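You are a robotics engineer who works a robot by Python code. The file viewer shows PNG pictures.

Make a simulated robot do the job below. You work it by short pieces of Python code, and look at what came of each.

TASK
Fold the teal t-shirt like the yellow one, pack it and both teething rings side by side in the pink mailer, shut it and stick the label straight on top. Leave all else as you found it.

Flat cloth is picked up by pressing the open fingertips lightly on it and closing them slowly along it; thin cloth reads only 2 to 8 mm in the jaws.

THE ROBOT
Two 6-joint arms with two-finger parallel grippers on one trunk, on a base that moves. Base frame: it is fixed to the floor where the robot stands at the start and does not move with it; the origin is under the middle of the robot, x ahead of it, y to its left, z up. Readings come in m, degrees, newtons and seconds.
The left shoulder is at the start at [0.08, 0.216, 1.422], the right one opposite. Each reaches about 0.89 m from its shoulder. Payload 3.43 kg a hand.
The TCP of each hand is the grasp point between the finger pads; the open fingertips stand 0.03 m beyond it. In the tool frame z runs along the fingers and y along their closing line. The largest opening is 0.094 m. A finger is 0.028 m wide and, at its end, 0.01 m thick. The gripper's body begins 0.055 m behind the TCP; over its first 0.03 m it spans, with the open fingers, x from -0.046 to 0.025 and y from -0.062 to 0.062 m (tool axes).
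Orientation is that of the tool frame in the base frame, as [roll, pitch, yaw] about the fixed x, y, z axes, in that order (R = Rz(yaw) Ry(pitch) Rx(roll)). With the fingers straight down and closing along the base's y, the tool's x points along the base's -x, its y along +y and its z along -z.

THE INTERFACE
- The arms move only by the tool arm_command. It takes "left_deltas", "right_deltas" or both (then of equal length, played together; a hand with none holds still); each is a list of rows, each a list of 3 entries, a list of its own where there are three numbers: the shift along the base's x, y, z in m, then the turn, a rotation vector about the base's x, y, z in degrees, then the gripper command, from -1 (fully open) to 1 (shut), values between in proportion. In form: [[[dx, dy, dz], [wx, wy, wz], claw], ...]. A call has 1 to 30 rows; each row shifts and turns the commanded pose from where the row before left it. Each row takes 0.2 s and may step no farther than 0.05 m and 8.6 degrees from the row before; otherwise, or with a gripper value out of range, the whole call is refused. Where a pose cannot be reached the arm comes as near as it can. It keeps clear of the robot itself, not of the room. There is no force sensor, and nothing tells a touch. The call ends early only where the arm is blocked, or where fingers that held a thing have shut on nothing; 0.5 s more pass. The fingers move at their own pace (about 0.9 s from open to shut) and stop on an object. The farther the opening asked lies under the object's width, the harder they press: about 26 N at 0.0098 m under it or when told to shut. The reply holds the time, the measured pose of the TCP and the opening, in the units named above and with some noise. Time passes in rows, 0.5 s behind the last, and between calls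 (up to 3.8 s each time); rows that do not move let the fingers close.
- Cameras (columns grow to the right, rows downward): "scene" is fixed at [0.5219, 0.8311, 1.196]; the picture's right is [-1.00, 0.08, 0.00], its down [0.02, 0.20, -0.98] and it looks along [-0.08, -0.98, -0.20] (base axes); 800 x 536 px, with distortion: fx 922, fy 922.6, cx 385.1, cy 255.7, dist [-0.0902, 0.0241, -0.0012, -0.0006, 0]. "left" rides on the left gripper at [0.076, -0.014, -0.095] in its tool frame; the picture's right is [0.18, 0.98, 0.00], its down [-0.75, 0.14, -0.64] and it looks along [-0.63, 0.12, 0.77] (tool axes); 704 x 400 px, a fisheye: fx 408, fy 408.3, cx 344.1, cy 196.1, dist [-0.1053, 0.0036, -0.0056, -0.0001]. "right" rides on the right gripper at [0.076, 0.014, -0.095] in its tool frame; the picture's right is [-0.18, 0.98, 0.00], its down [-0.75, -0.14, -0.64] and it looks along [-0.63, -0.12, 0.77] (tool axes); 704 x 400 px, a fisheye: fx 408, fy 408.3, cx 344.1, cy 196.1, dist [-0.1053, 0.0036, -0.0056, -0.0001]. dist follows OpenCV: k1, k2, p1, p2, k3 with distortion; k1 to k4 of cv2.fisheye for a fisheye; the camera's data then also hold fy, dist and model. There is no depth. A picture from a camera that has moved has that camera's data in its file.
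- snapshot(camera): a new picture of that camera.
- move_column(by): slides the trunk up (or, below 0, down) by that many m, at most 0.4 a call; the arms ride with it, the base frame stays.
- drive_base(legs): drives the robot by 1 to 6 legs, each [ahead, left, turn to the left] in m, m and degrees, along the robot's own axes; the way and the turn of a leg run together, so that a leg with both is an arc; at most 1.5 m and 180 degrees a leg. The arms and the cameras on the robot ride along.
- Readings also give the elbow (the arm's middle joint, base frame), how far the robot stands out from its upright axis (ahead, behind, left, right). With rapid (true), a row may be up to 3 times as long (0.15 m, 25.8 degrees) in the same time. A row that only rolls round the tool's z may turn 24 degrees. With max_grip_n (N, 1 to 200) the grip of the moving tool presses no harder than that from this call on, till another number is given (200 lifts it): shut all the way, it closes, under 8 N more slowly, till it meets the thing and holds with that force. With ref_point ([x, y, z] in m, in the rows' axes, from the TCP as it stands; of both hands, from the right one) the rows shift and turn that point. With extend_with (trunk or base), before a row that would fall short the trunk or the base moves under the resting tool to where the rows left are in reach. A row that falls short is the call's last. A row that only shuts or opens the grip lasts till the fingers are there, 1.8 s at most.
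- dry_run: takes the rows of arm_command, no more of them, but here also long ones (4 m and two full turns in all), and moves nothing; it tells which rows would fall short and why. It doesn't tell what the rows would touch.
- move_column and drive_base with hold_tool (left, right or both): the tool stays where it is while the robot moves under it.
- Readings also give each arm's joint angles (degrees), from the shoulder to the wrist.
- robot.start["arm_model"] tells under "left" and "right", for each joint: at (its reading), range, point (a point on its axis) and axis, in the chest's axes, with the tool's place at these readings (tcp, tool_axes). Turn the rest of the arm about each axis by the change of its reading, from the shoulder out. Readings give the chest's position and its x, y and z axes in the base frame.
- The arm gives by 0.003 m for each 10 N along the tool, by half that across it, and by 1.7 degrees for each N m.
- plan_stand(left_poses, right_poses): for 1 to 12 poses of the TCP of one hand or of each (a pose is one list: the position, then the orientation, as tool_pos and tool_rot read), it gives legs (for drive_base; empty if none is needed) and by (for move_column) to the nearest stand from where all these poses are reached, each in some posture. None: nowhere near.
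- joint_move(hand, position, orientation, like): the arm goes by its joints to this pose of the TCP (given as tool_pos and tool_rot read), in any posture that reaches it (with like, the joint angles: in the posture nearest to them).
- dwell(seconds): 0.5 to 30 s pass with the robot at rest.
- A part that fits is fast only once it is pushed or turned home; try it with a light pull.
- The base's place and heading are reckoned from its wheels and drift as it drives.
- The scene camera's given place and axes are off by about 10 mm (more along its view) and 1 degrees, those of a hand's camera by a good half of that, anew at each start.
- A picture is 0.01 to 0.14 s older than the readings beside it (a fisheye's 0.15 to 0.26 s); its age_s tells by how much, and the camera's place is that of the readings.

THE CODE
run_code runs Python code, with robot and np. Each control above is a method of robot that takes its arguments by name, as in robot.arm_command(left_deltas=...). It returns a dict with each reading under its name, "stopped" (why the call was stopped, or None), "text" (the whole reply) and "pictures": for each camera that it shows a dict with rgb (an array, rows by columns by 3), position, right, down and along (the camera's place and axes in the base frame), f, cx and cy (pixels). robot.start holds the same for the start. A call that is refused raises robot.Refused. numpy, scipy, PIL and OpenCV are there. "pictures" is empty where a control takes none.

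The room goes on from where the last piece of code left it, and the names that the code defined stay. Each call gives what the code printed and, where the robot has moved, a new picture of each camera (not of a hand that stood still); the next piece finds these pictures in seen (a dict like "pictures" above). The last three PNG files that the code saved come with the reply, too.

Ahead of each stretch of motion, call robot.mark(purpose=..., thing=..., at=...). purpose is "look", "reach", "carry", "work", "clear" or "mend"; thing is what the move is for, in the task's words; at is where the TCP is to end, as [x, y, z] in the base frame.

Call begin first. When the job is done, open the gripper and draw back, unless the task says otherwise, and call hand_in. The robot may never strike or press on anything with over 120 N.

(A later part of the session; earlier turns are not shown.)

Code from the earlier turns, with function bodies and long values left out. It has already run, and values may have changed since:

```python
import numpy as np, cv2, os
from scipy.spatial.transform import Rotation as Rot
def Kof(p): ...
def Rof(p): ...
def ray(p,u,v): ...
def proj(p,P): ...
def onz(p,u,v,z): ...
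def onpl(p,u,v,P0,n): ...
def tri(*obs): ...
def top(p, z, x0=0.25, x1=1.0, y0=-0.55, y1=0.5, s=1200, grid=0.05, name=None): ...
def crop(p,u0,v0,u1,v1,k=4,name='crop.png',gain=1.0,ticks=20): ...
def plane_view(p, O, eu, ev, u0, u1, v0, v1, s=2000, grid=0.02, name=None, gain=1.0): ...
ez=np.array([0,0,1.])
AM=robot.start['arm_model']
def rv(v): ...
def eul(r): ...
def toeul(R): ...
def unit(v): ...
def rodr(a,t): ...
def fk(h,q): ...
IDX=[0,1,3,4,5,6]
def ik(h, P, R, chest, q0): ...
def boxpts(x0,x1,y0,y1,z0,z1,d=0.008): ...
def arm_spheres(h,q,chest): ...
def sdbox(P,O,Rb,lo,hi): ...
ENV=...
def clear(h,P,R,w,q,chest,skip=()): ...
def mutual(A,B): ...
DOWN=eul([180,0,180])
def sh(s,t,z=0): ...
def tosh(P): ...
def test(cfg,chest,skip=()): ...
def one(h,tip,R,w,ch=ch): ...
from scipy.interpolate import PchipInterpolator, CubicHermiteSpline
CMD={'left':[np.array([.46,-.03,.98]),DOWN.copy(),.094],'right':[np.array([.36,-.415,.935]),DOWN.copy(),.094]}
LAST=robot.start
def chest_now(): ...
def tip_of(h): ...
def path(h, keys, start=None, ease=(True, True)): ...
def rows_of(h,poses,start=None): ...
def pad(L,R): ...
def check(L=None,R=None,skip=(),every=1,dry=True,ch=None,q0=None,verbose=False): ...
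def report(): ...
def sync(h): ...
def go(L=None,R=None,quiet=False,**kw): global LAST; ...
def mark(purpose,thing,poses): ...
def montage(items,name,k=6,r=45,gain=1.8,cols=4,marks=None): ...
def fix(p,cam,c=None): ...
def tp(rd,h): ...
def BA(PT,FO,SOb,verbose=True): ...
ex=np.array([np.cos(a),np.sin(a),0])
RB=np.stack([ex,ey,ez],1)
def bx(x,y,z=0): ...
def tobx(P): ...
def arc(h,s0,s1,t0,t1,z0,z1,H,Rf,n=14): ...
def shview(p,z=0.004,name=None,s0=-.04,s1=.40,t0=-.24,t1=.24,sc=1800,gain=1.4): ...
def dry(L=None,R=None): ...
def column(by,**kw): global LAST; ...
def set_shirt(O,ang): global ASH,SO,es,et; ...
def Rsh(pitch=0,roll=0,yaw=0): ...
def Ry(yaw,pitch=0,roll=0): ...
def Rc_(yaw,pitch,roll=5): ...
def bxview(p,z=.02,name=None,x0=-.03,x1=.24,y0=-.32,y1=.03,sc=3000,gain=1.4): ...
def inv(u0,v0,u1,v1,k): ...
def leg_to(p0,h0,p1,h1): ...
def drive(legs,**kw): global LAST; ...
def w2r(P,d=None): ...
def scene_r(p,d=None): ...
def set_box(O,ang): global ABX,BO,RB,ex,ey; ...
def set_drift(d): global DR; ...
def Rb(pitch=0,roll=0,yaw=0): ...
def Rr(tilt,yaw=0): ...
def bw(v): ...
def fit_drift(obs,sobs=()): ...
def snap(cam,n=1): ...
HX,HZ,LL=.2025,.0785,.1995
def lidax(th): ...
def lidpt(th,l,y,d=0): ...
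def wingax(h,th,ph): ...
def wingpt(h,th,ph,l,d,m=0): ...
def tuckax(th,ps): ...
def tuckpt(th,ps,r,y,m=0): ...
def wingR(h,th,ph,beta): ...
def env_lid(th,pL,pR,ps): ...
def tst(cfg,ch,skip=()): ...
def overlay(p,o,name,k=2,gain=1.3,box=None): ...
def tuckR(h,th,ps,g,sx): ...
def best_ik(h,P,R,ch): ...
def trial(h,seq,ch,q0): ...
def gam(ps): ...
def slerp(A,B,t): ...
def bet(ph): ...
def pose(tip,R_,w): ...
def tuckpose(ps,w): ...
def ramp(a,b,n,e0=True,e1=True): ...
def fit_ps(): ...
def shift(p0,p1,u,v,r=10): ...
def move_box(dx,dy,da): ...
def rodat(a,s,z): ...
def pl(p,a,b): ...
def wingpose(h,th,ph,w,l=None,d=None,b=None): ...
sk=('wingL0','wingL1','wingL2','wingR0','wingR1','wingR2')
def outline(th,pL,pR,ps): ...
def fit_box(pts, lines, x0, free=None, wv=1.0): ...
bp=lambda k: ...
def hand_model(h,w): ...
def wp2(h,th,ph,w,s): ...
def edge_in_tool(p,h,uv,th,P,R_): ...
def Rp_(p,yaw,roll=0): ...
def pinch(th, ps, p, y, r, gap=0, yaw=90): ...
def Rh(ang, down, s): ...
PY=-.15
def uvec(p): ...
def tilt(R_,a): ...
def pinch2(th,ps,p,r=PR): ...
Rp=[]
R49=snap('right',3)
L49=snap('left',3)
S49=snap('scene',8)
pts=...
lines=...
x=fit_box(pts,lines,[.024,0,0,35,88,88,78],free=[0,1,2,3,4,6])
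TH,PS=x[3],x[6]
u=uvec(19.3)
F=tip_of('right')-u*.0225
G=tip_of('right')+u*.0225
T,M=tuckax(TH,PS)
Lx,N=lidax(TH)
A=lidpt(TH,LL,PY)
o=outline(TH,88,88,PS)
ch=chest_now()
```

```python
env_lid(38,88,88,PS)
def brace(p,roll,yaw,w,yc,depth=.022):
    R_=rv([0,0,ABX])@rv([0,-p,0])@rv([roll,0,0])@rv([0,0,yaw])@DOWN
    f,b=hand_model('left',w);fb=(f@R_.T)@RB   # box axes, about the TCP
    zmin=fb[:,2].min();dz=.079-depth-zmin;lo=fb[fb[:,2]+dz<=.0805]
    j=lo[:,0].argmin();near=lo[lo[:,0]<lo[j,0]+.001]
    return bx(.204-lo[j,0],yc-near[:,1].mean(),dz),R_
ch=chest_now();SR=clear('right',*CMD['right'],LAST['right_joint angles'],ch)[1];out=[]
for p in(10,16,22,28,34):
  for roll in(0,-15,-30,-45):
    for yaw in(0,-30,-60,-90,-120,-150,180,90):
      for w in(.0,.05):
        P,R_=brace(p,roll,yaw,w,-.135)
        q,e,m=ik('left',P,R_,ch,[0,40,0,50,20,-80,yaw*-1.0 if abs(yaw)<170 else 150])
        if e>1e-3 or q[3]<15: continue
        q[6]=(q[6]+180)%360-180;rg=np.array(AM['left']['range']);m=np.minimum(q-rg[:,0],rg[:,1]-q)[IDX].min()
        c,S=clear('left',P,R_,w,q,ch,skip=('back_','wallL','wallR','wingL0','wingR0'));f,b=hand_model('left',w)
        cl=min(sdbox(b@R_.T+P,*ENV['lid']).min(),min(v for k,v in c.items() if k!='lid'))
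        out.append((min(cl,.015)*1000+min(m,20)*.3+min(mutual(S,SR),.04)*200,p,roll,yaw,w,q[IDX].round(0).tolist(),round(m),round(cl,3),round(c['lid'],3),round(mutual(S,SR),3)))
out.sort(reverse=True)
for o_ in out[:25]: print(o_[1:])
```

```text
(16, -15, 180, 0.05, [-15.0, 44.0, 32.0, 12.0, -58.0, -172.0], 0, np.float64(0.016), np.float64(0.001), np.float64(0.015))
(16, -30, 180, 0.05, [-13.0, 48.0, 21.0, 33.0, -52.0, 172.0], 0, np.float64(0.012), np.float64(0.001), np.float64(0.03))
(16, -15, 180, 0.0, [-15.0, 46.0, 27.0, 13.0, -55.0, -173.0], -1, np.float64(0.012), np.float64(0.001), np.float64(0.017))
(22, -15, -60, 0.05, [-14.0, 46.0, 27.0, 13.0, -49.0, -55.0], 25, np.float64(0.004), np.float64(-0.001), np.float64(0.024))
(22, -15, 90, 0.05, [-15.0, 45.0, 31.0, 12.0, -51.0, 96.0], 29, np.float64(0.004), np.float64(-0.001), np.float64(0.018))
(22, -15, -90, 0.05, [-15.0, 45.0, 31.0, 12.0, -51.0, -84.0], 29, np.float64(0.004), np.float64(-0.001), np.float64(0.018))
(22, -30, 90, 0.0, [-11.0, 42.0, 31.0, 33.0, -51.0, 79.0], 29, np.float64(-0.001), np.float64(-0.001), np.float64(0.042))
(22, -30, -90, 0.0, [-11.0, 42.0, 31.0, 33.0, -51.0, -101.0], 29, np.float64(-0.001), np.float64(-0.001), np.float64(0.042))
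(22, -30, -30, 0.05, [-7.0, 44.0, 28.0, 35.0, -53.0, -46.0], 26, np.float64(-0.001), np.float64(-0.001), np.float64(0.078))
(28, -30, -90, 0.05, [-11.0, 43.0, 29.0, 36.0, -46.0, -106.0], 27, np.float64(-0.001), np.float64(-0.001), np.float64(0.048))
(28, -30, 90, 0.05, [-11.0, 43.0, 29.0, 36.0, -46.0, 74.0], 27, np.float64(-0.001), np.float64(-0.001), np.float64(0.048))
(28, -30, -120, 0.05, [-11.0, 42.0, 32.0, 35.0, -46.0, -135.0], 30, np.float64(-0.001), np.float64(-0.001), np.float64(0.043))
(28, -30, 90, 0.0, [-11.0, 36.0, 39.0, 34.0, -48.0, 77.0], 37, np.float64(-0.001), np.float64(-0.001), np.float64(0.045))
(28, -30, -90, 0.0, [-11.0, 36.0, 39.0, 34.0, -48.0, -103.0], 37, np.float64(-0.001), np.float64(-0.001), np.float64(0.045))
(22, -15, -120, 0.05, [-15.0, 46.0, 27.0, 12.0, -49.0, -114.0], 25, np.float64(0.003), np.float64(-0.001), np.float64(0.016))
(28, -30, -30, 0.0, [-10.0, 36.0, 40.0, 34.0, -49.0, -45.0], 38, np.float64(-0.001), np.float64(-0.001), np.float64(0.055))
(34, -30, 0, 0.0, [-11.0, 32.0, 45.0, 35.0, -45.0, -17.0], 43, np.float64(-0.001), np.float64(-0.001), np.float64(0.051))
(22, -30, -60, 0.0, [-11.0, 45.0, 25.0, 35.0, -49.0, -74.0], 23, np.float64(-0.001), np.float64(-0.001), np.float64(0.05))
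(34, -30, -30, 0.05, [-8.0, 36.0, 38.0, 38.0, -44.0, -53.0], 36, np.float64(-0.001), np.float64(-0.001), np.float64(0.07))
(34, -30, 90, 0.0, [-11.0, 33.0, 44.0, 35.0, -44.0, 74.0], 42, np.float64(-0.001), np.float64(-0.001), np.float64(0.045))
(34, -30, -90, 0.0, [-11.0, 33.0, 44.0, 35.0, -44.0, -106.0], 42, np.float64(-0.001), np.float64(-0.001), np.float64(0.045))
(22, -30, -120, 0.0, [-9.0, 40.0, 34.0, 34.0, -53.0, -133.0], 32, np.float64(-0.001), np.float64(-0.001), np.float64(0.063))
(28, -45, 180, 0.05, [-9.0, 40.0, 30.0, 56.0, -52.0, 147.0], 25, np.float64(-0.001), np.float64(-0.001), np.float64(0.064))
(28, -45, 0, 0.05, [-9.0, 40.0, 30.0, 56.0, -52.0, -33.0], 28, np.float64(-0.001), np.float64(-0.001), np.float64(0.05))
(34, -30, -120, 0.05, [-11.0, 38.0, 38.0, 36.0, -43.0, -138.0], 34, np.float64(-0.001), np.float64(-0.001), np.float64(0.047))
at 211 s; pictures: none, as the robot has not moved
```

```python
env_lid(35.5,88,88,PS)
from scipy.optimize import minimize
rg=np.array(AM['left']['range'])
def evalb(z,yc,ch,depth,q0):
    p,roll,yaw,w=z;P,R_=brace(p,roll,yaw,w,yc,depth)
    q,e,m=ik('left',P,R_,ch,q0);f,b=hand_model('left',w);S=arm_spheres('left',q,ch);B=b@R_.T+P;Fg=f@R_.T+P
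    cl=min(min(sdbox(B,*ENV[k]).min(),(sdbox(S[:,:3],*ENV[k])-S[:,3]).min()) for k in('lid','tuck','wallL','yellow','table'))
    cl=min(cl,sdbox(Fg,*ENV['yellow']).min())
    allS=np.vstack([S,np.c_[B[::5],np.zeros(len(B[::5]))]])
    return q,e,m,cl,mutual(allS,SR)
for cz in(1.4307,1.37):
  ch=(*chest_now()[:2],cz,chest_now()[3])
  for yc in(-.125,-.10):
    res=[]
    for p in(12,16,20,24,28):
      for roll in(-20,-28,-36,-44):
        for yaw in(-30,-55,-80,-105,150):
          for w in(.02,.06):
            q,e,m,cl,mu=evalb((p,roll,yaw,w),yc,ch,.016,[-10,40,0,40,30,-50,yaw])
            if e<1e-3 and q[3]>20: res.append((round(float(cl),3),p,roll,yaw,w,q[IDX].round(0).tolist(),round(float(mu),3)))
    res.sort(reverse=True);print(cz,yc)
    for r_ in [r_ for r_ in res if r_[3]<0][:4]+[r_ for r_ in res if r_[3]>0][:2]: print('  ',r_)
```

```text
1.4307 -0.125
   (0.02, 20, -20, -105, 0.06, [-11.0, 45.0, 31.0, 20.0, -55.0, -106.0], 0.048)
   (0.018, 20, -28, -105, 0.06, [-8.0, 47.0, 25.0, 32.0, -53.0, -117.0], 0.07)
   (0.014, 24, -20, -105, 0.06, [-12.0, 40.0, 39.0, 19.0, -54.0, -105.0], 0.042)
   (0.014, 24, -28, -105, 0.06, [-8.0, 41.0, 36.0, 31.0, -54.0, -116.0], 0.067)
   (0.029, 16, -20, 150, 0.06, [-8.0, 46.0, 28.0, 21.0, -57.0, 147.0], 0.068)
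   (0.023, 20, -20, 150, 0.06, [-9.0, 42.0, 35.0, 20.0, -56.0, 147.0], 0.063)
1.4307 -0.1
   (0.02, 20, -20, -105, 0.06, [-8.0, 43.0, 34.0, 20.0, -57.0, -108.0], 0.066)
   (0.018, 20, -28, -105, 0.06, [-6.0, 46.0, 28.0, 32.0, -56.0, -119.0], 0.088)
   (0.015, 28, -36, -30, 0.06, [-1.0, 39.0, 34.0, 45.0, -55.0, -60.0], 0.122)
   (0.014, 24, -20, -105, 0.06, [-9.0, 39.0, 42.0, 20.0, -56.0, -108.0], 0.061)
   (0.029, 16, -20, 150, 0.06, [-6.0, 45.0, 31.0, 21.0, -60.0, 145.0], 0.086)
   (0.028, 12, -20, 150, 0.02, [-8.0, 49.0, 23.0, 21.0, -59.0, 146.0], 0.075)
1.37 -0.125
   (0.029, 12, -20, -105, 0.06, [-10.0, 50.0, 34.0, 19.0, -70.0, -101.0], 0.05)
   (0.025, 16, -20, -105, 0.06, [-11.0, 45.0, 44.0, 18.0, -70.0, -101.0], 0.048)
   (0.025, 12, -28, -105, 0.06, [-8.0, 50.0, 32.0, 28.0, -69.0, -108.0], 0.071)
   (0.023, 12, -20, -55, 0.06, [-10.0, 51.0, 31.0, 19.0, -67.0, -53.0], 0.054)
   (0.037, 12, -20, 150, 0.06, [-8.0, 45.0, 43.0, 19.0, -74.0, 153.0], 0.067)
   (0.029, 16, -20, 150, 0.06, [-8.0, 41.0, 49.0, 18.0, -73.0, 153.0], 0.066)
1.37 -0.1
   (0.029, 12, -20, -105, 0.06, [-8.0, 48.0, 37.0, 19.0, -72.0, -103.0], 0.068)
   (0.027, 12, -36, -55, 0.06, [-2.0, 52.0, 24.0, 39.0, -68.0, -70.0], 0.112)
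   (0.025, 16, -20, -105, 0.06, [-8.0, 43.0, 46.0, 19.0, -72.0, -103.0], 0.066)
   (0.025, 12, -28, -105, 0.06, [-5.0, 49.0, 34.0, 29.0, -71.0, -109.0], 0.087)
   (0.037, 12, -20, 150, 0.06, [-6.0, 44.0, 44.0, 19.0, -75.0, 151.0], 0.085)
   (0.029, 16, -20, 150, 0.06, [-6.0, 40.0, 51.0, 19.0, -74.0, 150.0], 0.085)
at 211 s; pictures: none, as the robot has not moved
```

```python
ch=chest_now()
for z in((19,-18,90,.06),(18,-20,90,.06),(20,-22,80,.06),(18,-22,90,.05)):
    for dp in(.018,.022): 
        q,e,m,cl,mu=evalb(z,-.135,ch,dp,[-10,40,0,40,30,-50,90]);print(z,dp,q[IDX].round(0),round(e,4),round(m),round(cl,3),round(mu,3))
PB,RBr=brace(19,-19,90,.06,-.135,.020);tB=PB+.03*RBr[:,2];print(tobx(tB))
t0=tip_of('left');R0=CMD['left'][1];print(tobx(t0),np.degrees(Rot.from_matrix(RBr@R0.T).magnitude()))
Lp=path('left',[(7,bx(.12,.075,.165),slerp(R0,RBr,.42),.06),(14,bx(.235,-.06,.145),slerp(R0,RBr,.88),None),(19,tB+.012*ex+.025*ez,RBr,None),(22,tB+.006*ex,RBr,None),(24,tB,RBr,None)])
check(Lp,None,verbose=True)
```

```text
(19, -18, 90, 0.06) 0.018 [-13.  49.  23.  18. -51.  91.] 0.0 21 0.016 0.038
(19, -18, 90, 0.06) 0.022 [-13.  54.  12.  19. -45.  89.] 0.0012 10 0.013 0.039
(18, -20, 90, 0.06) 0.018 [-12.  54.  12.  22. -47.  86.] 0.0003 10 0.016 0.048
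(18, -20, 90, 0.06) 0.022 [-12.  54.  12.  22. -46.  87.] 0.0037 10 0.014 0.044
(20, -22, 80, 0.06) 0.018 [-11.  47.  26.  23. -52.  76.] 0.0 24 0.017 0.047
(20, -22, 80, 0.06) 0.022 [-11.  50.  20.  24. -49.  74.] 0.0 18 0.015 0.05
(18, -22, 90, 0.05) 0.018 [-11.  49.  22.  23. -52.  86.] 0.0 20 0.011 0.047
(18, -22, 90, 0.05) 0.022 [-11.  53.  12.  25. -47.  83.] 0.001 10 0.009 0.05
[ 0.2473 -0.1429  0.0763]
[-0.0243  0.0938  0.15  ] 97.80780227049087
left max step 0.029 m 7.4 deg 24 rows
0 left [ -1. -26.   0. 121. -12. -40.  18.] 0.0 tuck 0.079
1 left [ -1. -22.   0. 121. -12. -45.  21.] 0.0 tuck 0.068
2 left [ -2. -17.   0. 119. -11. -52.  26.] 0.0 wingL0 0.059
3 left [ -2. -12.   0. 117. -10. -59.  30.] 0.0 wingL0 0.048
4 left [ -2.  -5.   0. 114.  -8. -65.  35.] 0.0 lid 0.037
5 left [ -1.   0.   0. 110.  -6. -71.  40.] 0.0 tuck 0.046
6 left [ -1.   5.   0. 106.  -4. -74.  45.] 0.0 tuck 0.036
7 left [ -1.  10.   0. 101.  -2. -77.  50.] 0.0 lid 0.032
8 left [ -1.  15.   0.  95.  -0. -79.  56.] 0.0 lid 0.042
9 left [ -3.  20.   0.  89.   2. -80.  63.] 0.0 wingL1 0.05
10 left [ -4.  24.   0.  82.   4. -80.  70.] 0.0 wingL0 0.032
11 left [ -5.  28.   0.  75.   7. -79.  76.] 0.0 lid 0.029
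12 left [ -6.  32.   0.  68.   9. -77.  81.] 0.0 lid 0.034
13 left [ -7.  35.   0.  62.  11. -75.  85.] 0.0 lid 0.038
14 left [ -9.  38.   0.  56.  12. -72.  87.] 0.0 lid 0.037
15 left [-10.  41.   0.  49.  14. -68.  90.] 0.0 lid 0.033
16 left [-11.  44.   0.  40.  15. -63.  92.] 0.0 lid 0.028
17 left [-12.  48.   0.  31.  17. -58.  92.] 0.0 back_ 0.023
18 left [-13.  52.   0.  21.  19. -52.  91.] 0.0 back_ 0.02
19 left [-13.  55.   0.  12.  20. -47.  88.] 0.0019 back_ 0.015
20 left [-13.  54.   0.  12.  20. -46.  88.] 0.0044 lid 0.008
21 left [-13.  54.   0.  12.  20. -45.  88.] 0.0044 lid 0.003
22 left [-13.  54.   0.  12.  20. -45.  88.] 0.0021 lid 0.001
23 left [-13.  54.   0.  12.  20. -46.  88.] 0.0002 lid -0.0
{'left': {'err': (0.0044, 21), 'mar': (10, 19), 'clr': (-0.0, 'lid', 23)}, 'right': {'err': (0.0, 23), 'mar': (14, 0), 'clr': (0.0, 'tuck', 0)}} mutual (0.041, 22) end q {'left': [-13.0, 54.0, 0.0, 12.0, 20.0, -46.0, 88.0], 'right': [-31.0, 13.0, 0.0, 104.0, -10.0, -101.0, -62.0]}
DRY: left hand would fall short: row 21 (row 21: the arm is stretched; short by 0.011 m and 0.0 degrees; another posture of the arm reaches the last pose; with extend_with the robot looks for a place from which the rows are in reach)
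at 211 s; pictures: scene
```

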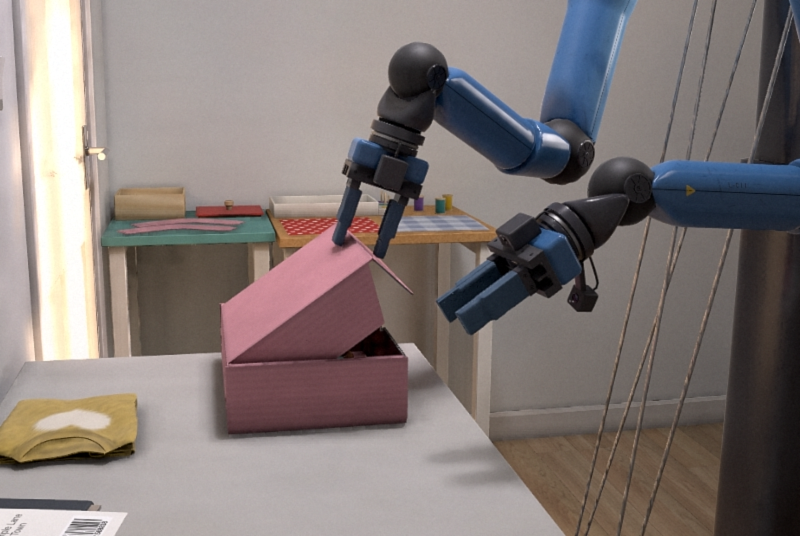

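```python
zb=(23,-19,90,.06);q,e,m,cl,mu=evalb(zb,-.13,ch,.018,[-10,40,0,40,30,-50,90]);print(q.round(0),round(cl,3),round(mu,3))
PB,RBr=brace(*zb,-.13,.018);tB=PB+.03*RBr[:,2];print(tobx(tB))
Lp=path('left',[(7,bx(.115,.08,.165),slerp(R0,RBr,.44),.06),(14,bx(.228,-.065,.14),slerp(R0,RBr,.9),None),(18,tB+.007*ex-.028*RBr[:,2],RBr,None),(21,tB+.004*ex-.002*RBr[:,2],RBr,None),(23,tB-.0005*ex,RBr,None)])
check(Lp,None,verbose=True,every=2)
```

```text
[-12.  42.   0.  35.  18. -53.  91.] 0.011 0.038
[ 0.2473 -0.1316  0.0808]
left max step 0.031 m 7.4 deg 23 rows
0 left [ -0. -26.   0. 121. -12. -40.  17.] 0.0 tuck 0.08
2 left [ -1. -18.   0. 120. -10. -52.  25.] 0.0 wingL0 0.062
4 left [ -0.  -6.   0. 115.  -6. -65.  35.] 0.0 lid 0.043
6 left [  1.   4.   0. 107.  -2. -73.  44.] 0.0 lid 0.041
8 left [ -0.  13.   0.  97.   2. -78.  56.] 0.0 lid 0.039
10 left [ -3.  22.   0.  84.   6. -78.  70.] 0.0 wingL0 0.026
12 left [ -7.  29.   0.  71.  10. -74.  82.] 0.0 lid 0.027
14 left [ -9.  33.   0.  62.  13. -70.  88.] 0.0 lid 0.025
16 left [-11.  37.   0.  51.  16. -63.  92.] 0.0 lid 0.013
18 left [-12.  40.   0.  42.  17. -57.  92.] 0.0 back_ 0.006
20 left [-12.  43.   0.  34.  18. -52.  90.] 0.0 lid 0.004
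22 left [-12.  42.   0.  36.  18. -53.  91.] 0.0 lid -0.0
{'left': {'err': (0.0, 22), 'mar': (26, 0), 'clr': (-0.0, 'lid', 22)}, 'right': {'err': (0.0, 22), 'mar': (14, 0), 'clr': (0.0, 'tuck', 0)}} mutual (0.037, 22) end q {'left': [-12.0, 42.0, 0.0, 36.0, 18.0, -53.0, 91.0], 'right': [-31.0, 13.0, 0.0, 104.0, -10.0, -101.0, -62.0]}
DRY: every row is in reach
at 211 s; pictures: scene
```

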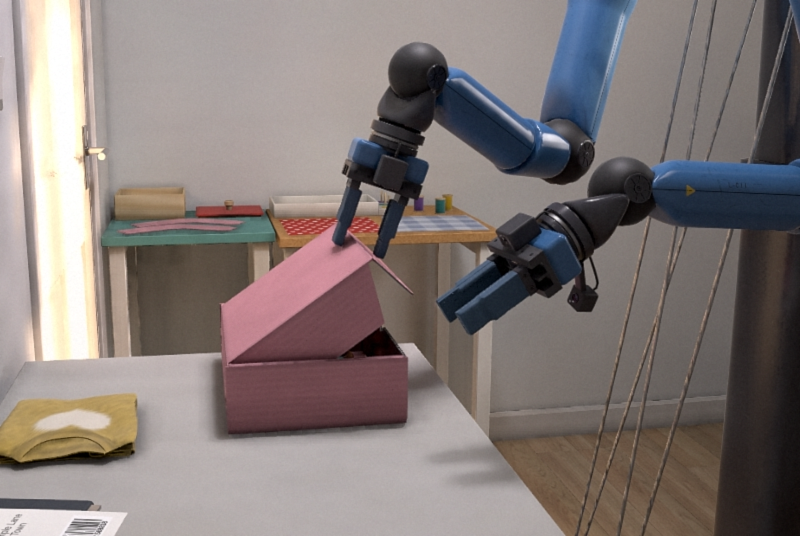

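```python
robot.mark(purpose='mend',thing='pink mailer: brace it from behind, as it slid',at=[round(float(v),4) for v in Lp[-1][0]])
ok=go(Lp,None)
R50=snap('right',3);L50=snap('left',3);S50=snap('scene',6)
o=outline(TH,88,88,PS);overlay(L50,o,'a.png');overlay(R50,o,'b.png');overlay(S50,o,'c.png',4,gain=1.6,box=(150,140,480,450))
```

```text
left tip [ 0.6635 -0.2709  0.8815] err mm [ 0.9 -0.1  0.6] deg [ 0.  -0.3  0. ] w 0.059 q [-12.2, 41.8, 0.0, 36.6, 17.5, -53.2, 90.6]
right tip [ 0.4527 -0.3165  0.9769] err mm [-0.7  0.  -0.7] deg [-0.   0.3 -0.1] w 0.0451 q [-31.1, 13.0, 0.0, 104.4, -10.0, -100.8, -62.0]
t 215.9 chest [-0.0564, -0.3802, 1.4307] stopped None
at 216 s; pictures: scene, left, a.png, b.png, c.png
```

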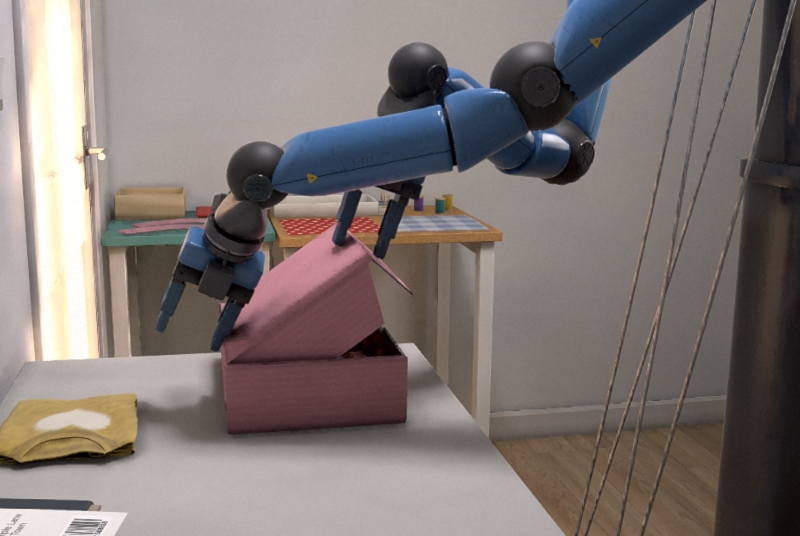

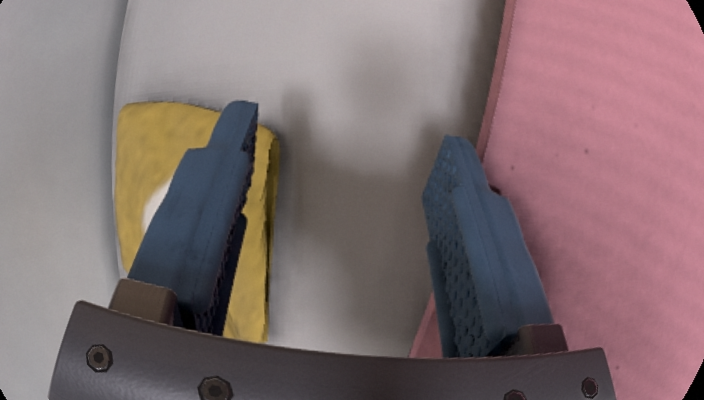

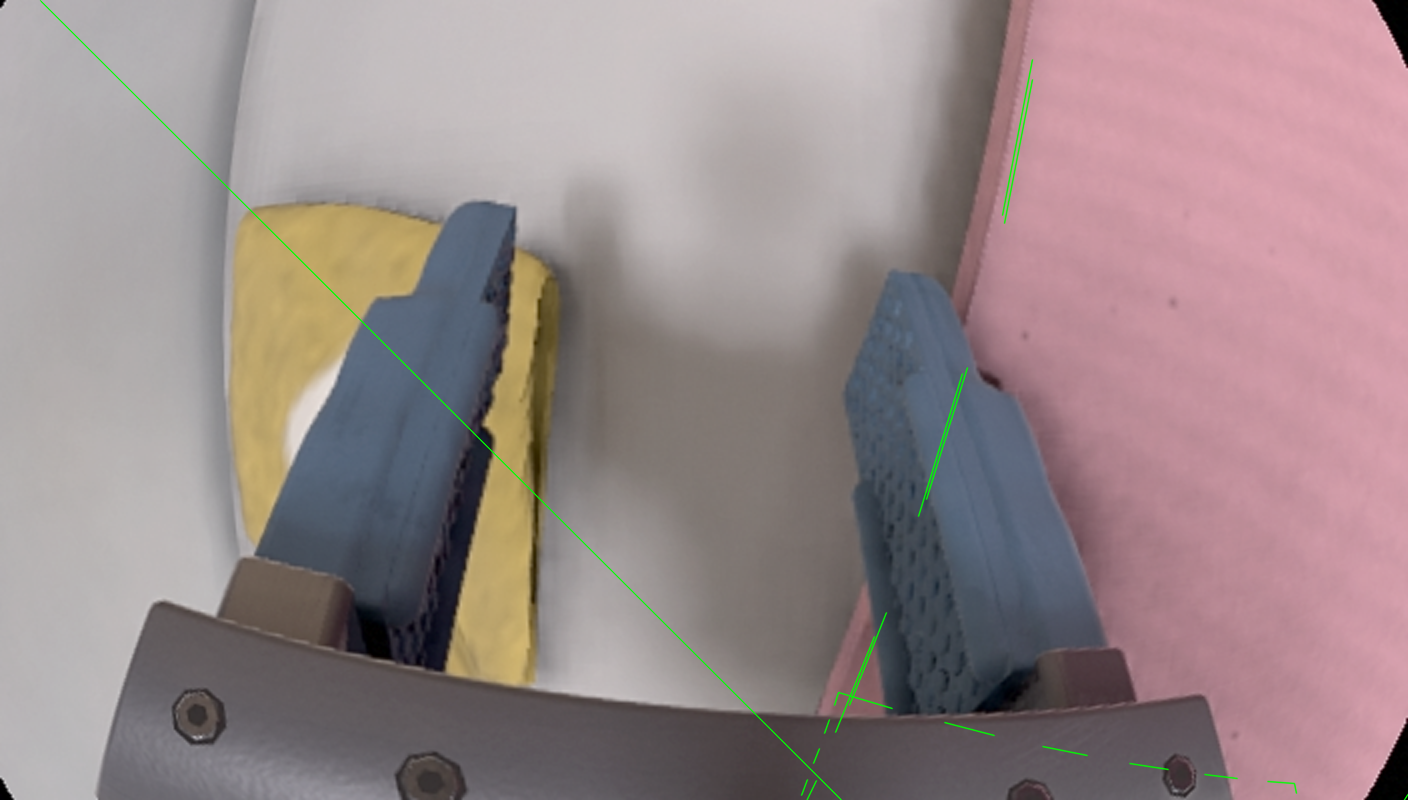

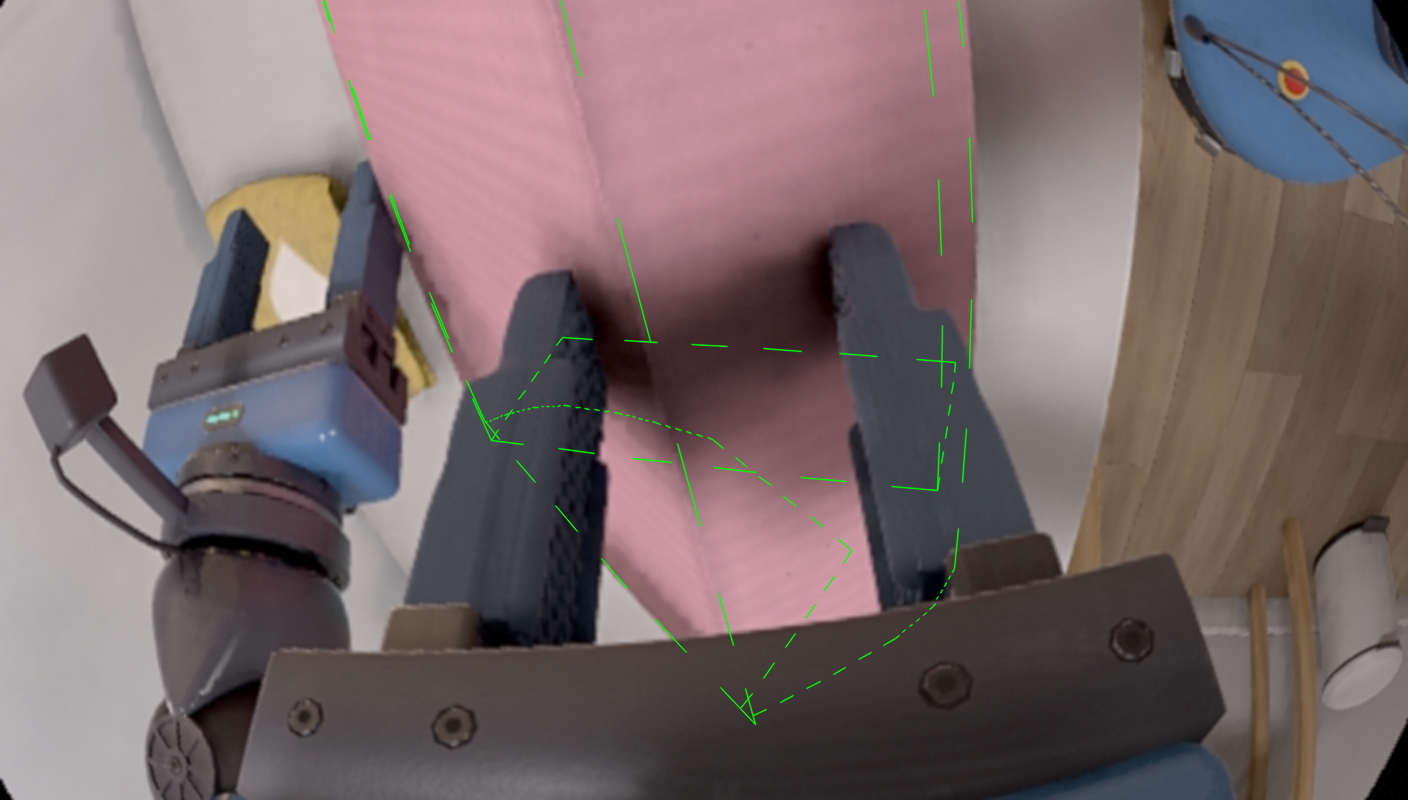

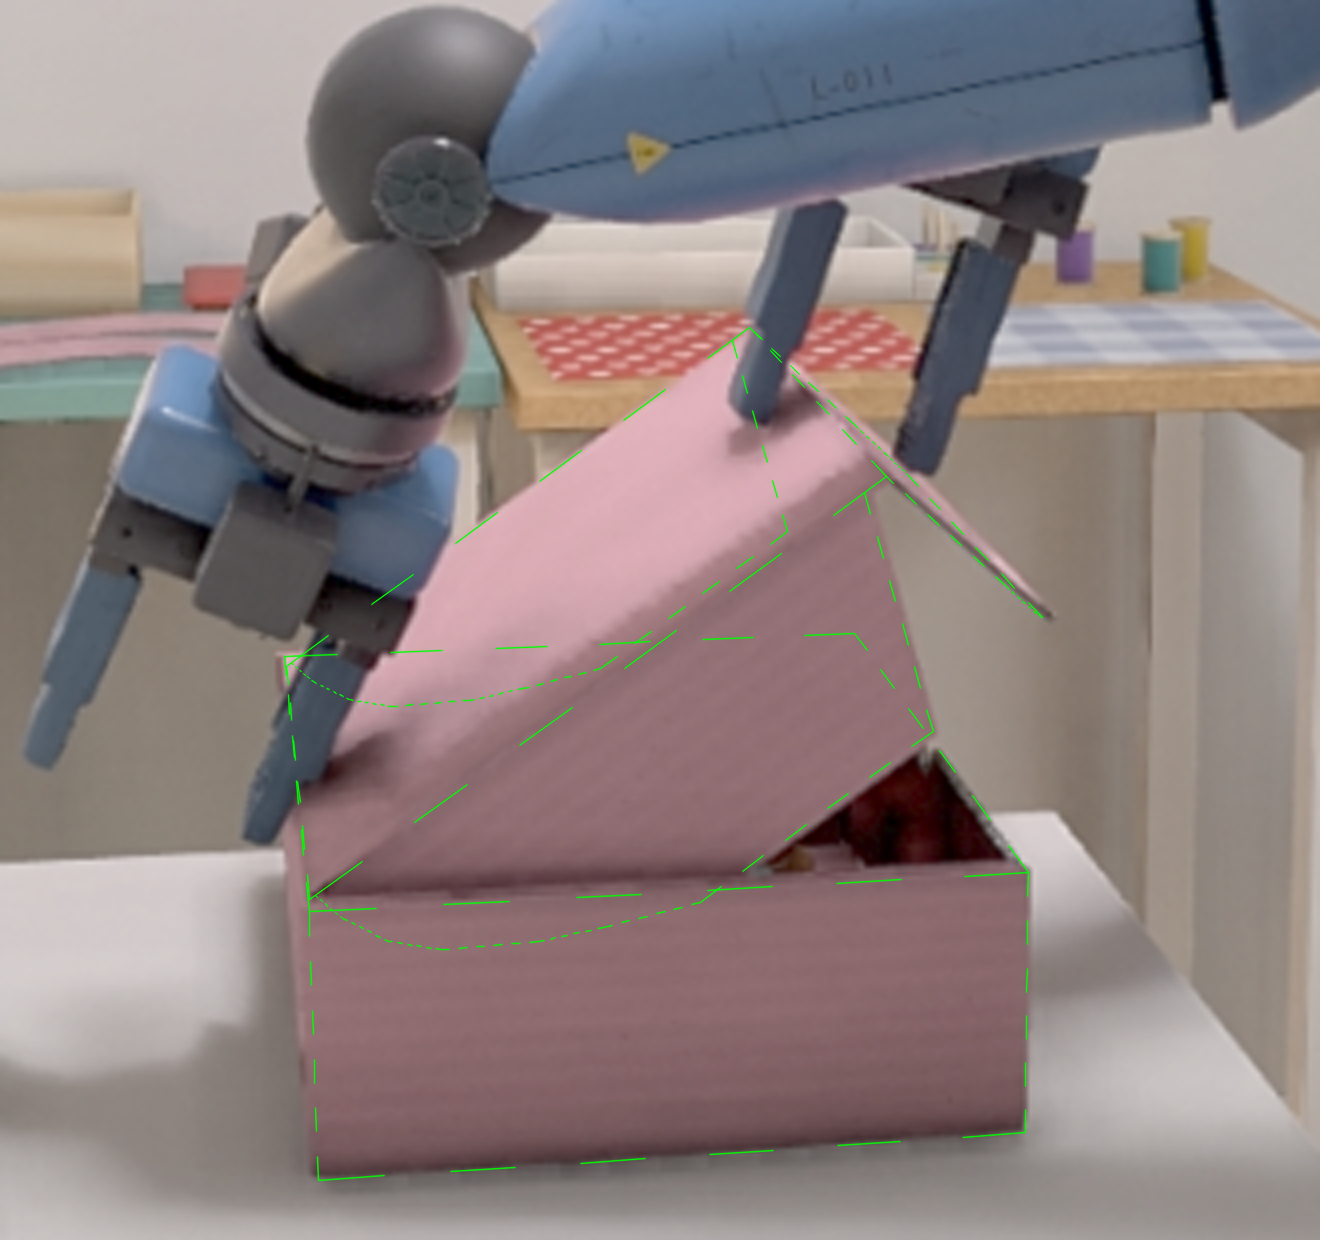

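```python
PY=-.1512;PR=.0353;TO=.0019
K=np.array([(0,TH,PS,19.3),(3,35.6,86,24),(6,35.6,98,25.5),(8,35,107,23),(10,33.5,113,19.5)])
sp=PchipInterpolator(K[:,0],K[:,1:]);Rp=[]
for i in range(1,11):
    th,ps,p=sp(i);po,g,b=pinch2(th,ps,p,PR);Rp.append(po);print(i,np.round([th,ps,p],1),'rear gap %.4f b %.4f'%(g,b))
env_lid(33.5,88,88,113);check(None,Rp,skip=sk+('lid','tuck','tuck2','back_'),every=2)
mark('work','pink mailer: bend the tuck flap in',Rp)
ok=go(None,Rp)
R51=snap('right',3);L51=snap('left',3);S51=snap('scene',6)
o=outline(33.5,88,88,113);overlay(L51,o,'a.png');overlay(R51,o,'b.png');overlay(S51,o,'c.png',4,gain=1.6,box=(150,140,480,450))
```

```text
1 [35.4 80.7 21.3] rear gap 0.0012 b 0.0172
2 [35.5 83.1 22.9] rear gap 0.0016 b 0.0175
3 [35.6 86.  24. ] rear gap 0.0018 b 0.0184
4 [35.6 89.5 24.7] rear gap 0.0019 b 0.0201
5 [35.6 93.7 25.3] rear gap 0.0021 b 0.0223
6 [35.6 98.  25.5] rear gap 0.0023 b 0.0248
7 [ 35.4 102.7  24.6] rear gap 0.0022 b 0.0284
8 [ 35. 107.  23.] rear gap 0.0019 b 0.0324
9 [ 34.4 110.3  21.4] rear gap 0.0015 b 0.0358
10 [ 33.5 113.   19.5] rear gap 0.0008 b 0.0391
right max step 0.004 m 2.0 deg 10 rows
{'left': {'err': (0.0, 9), 'mar': (34, 0), 'clr': (0.068, 'yellow', 0)}, 'right': {'err': (0.0, 9), 'mar': (16, 0), 'clr': (0.073, 'wallF', 9)}} mutual (0.036, 9) end q {'left': [-12.0, 42.0, 0.0, 36.0, 18.0, -53.0, 91.0], 'right': [-30.0, 14.0, 0.0, 100.0, -10.0, -97.0, -62.0]}
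DRY: every row is in reach
left tip [ 0.6628 -0.2709  0.8818] err mm [ 0.1 -0.1  0.9] deg [ 0.  -0.4 -0.1] w 0.0588 q [-12.2, 41.8, 0.0, 36.6, 17.5, -53.2, 90.6]
right tip [ 0.4666 -0.315   0.9629] err mm [-2.  -0.4  1.2] deg [-0.   0.1  0.1] w 0.0462 q [-30.1, 13.9, 0.0, 100.4, -9.7, -97.2, -62.5]
t 218.2 chest [-0.0573, -0.3801, 1.4307] stopped None
at 218 s; pictures: scene, right, a.png, b.png, c.png
```

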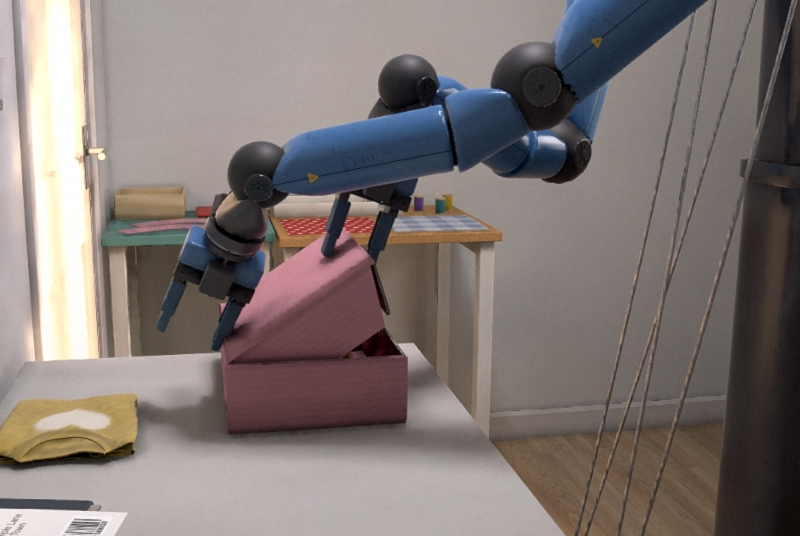

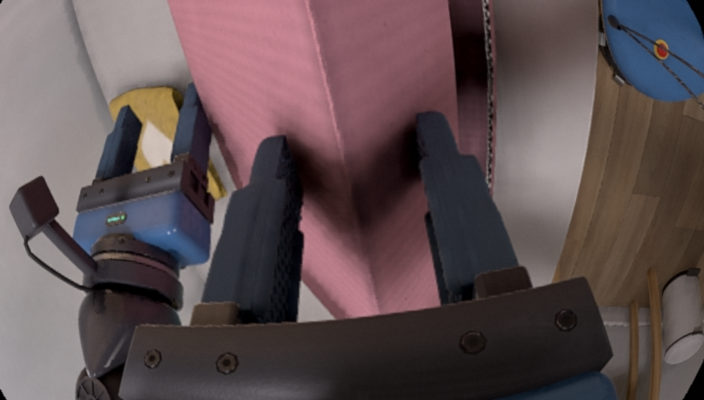

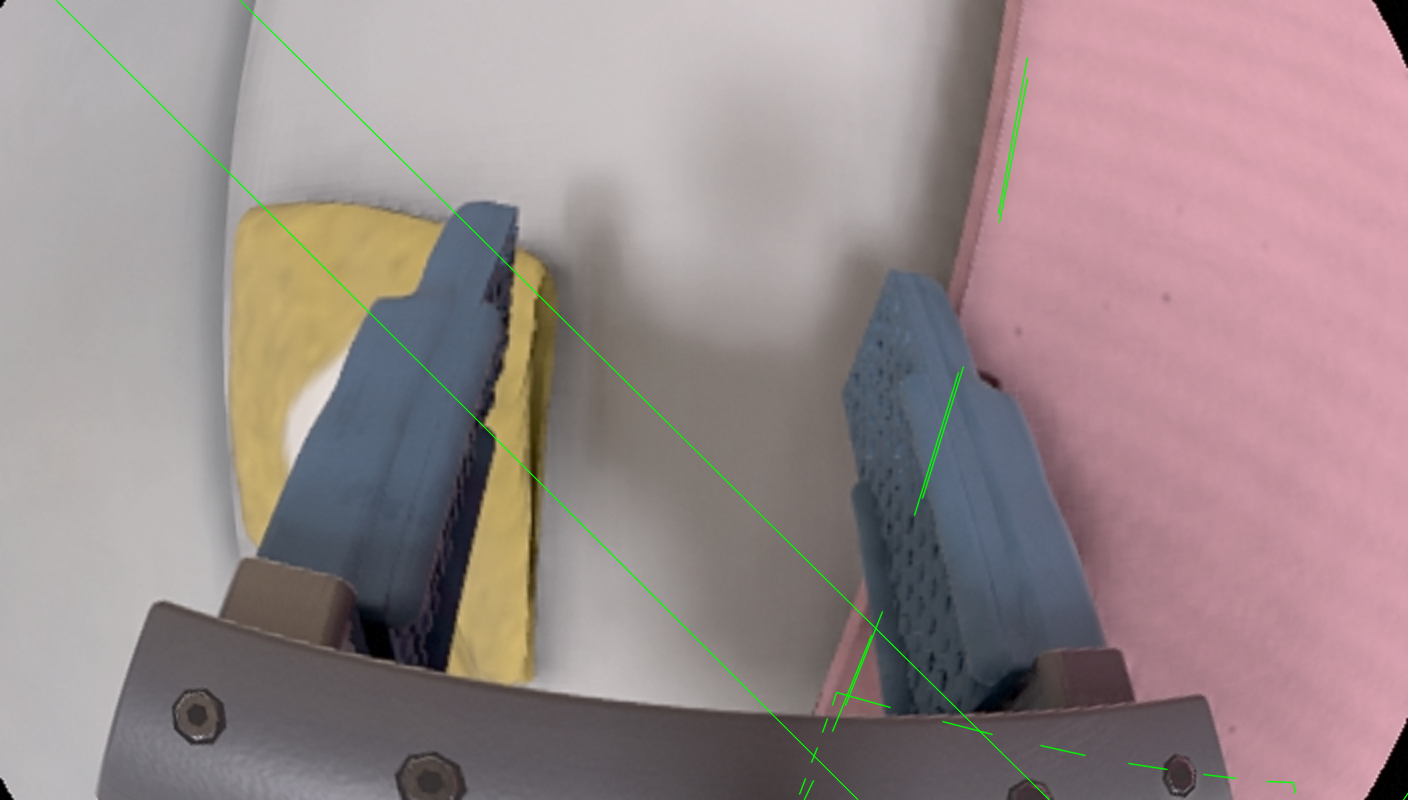

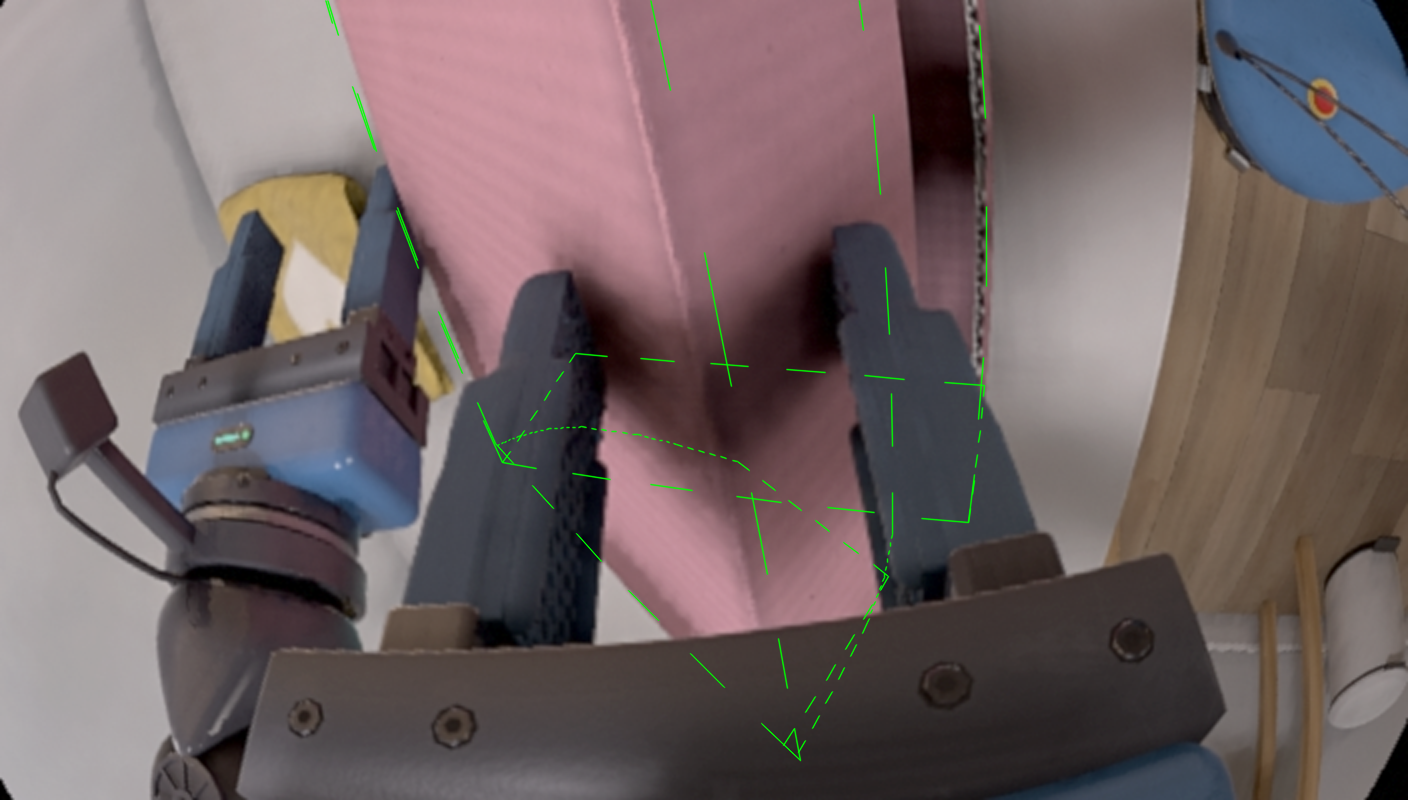

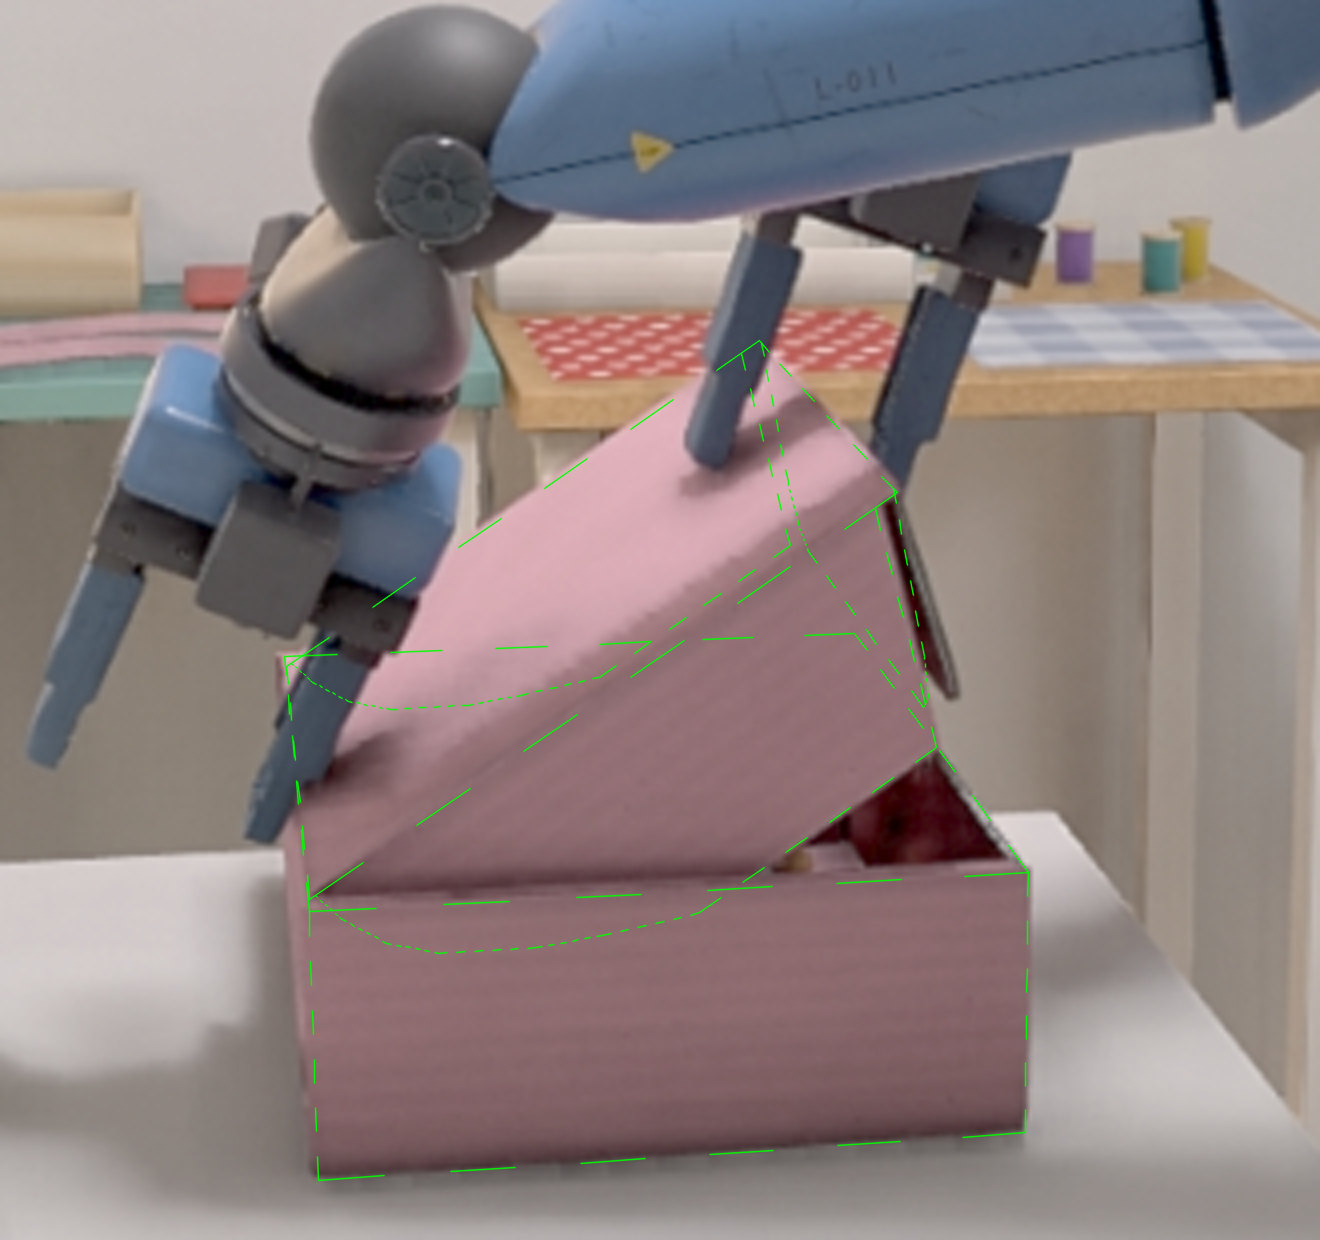

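```python
K=np.array([(0,33.5,113,19.5),(2,31.5,117,21),(6,23,117.5,29.5)])
sp=PchipInterpolator(K[:,0],K[:,1:]);Rp=[]
for i in range(1,7):
    th,ps,p=sp(i);po,g,b=pinch2(th,ps,p,PR);Rp.append(po);print(i,np.round([th,ps,p],1),'rear gap %.4f b %.4f'%(g,b))
check(None,Rp,skip=sk+('lid','tuck','tuck2','back_'),every=2)
mark('work','pink mailer: lower the lid, tuck flap inside the front wall',Rp)
ok=go(None,Rp)
R52=snap('right',3);S52=snap('scene',6)
o=outline(23,88,88,111);overlay(R52,o,'b.png');overlay(S52,o,'c.png',7,gain=1.6,box=(290,220,450,400))
```

```text
1 [ 32.7 115.6  20.1] rear gap 0.0013 b 0.0408
2 [ 31.5 117.   21. ] rear gap 0.0015 b 0.0417
3 [ 30.  117.2  22.3] rear gap 0.0015 b 0.0420
4 [ 28.  117.4  24.3] rear gap 0.0015 b 0.0421
5 [ 25.7 117.5  26.7] rear gap 0.0015 b 0.0421
6 [ 23.  117.5  29.5] rear gap 0.0016 b 0.0420
right max step 0.009 m 2.8 deg 6 rows
{'left': {'err': (0.0, 5), 'mar': (34, 0), 'clr': (0.068, 'yellow', 0)}, 'right': {'err': (0.0, 5), 'mar': (19, 0), 'clr': (0.038, 'wallF', 5)}} mutual (0.037, 0) end q {'left': [-12.0, 42.0, 0.0, 36.0, 18.0, -53.0, 91.0], 'right': [-33.0, 6.0, 0.0, 102.0, -16.0, -83.0, -58.0]}
DRY: every row is in reach
left tip [ 0.6625 -0.2708  0.8819] err mm [-0.1  0.   1. ] deg [ 0.  -0.3  0. ] w 0.059 q [-12.2, 41.8, 0.0, 36.7, 17.5, -53.3, 90.7]
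right tip [ 0.4573 -0.3162  0.9314] err mm [-1.5 -0.4 -0.7] deg [ 0.1  0.3 -0.1] w 0.046 q [-33.6, 6.0, 0.0, 101.8, -15.8, -83.2, -57.8]
t 219.8 chest [-0.0573, -0.3802, 1.4307] stopped None
at 220 s; pictures: scene, right, b.png, c.png
```

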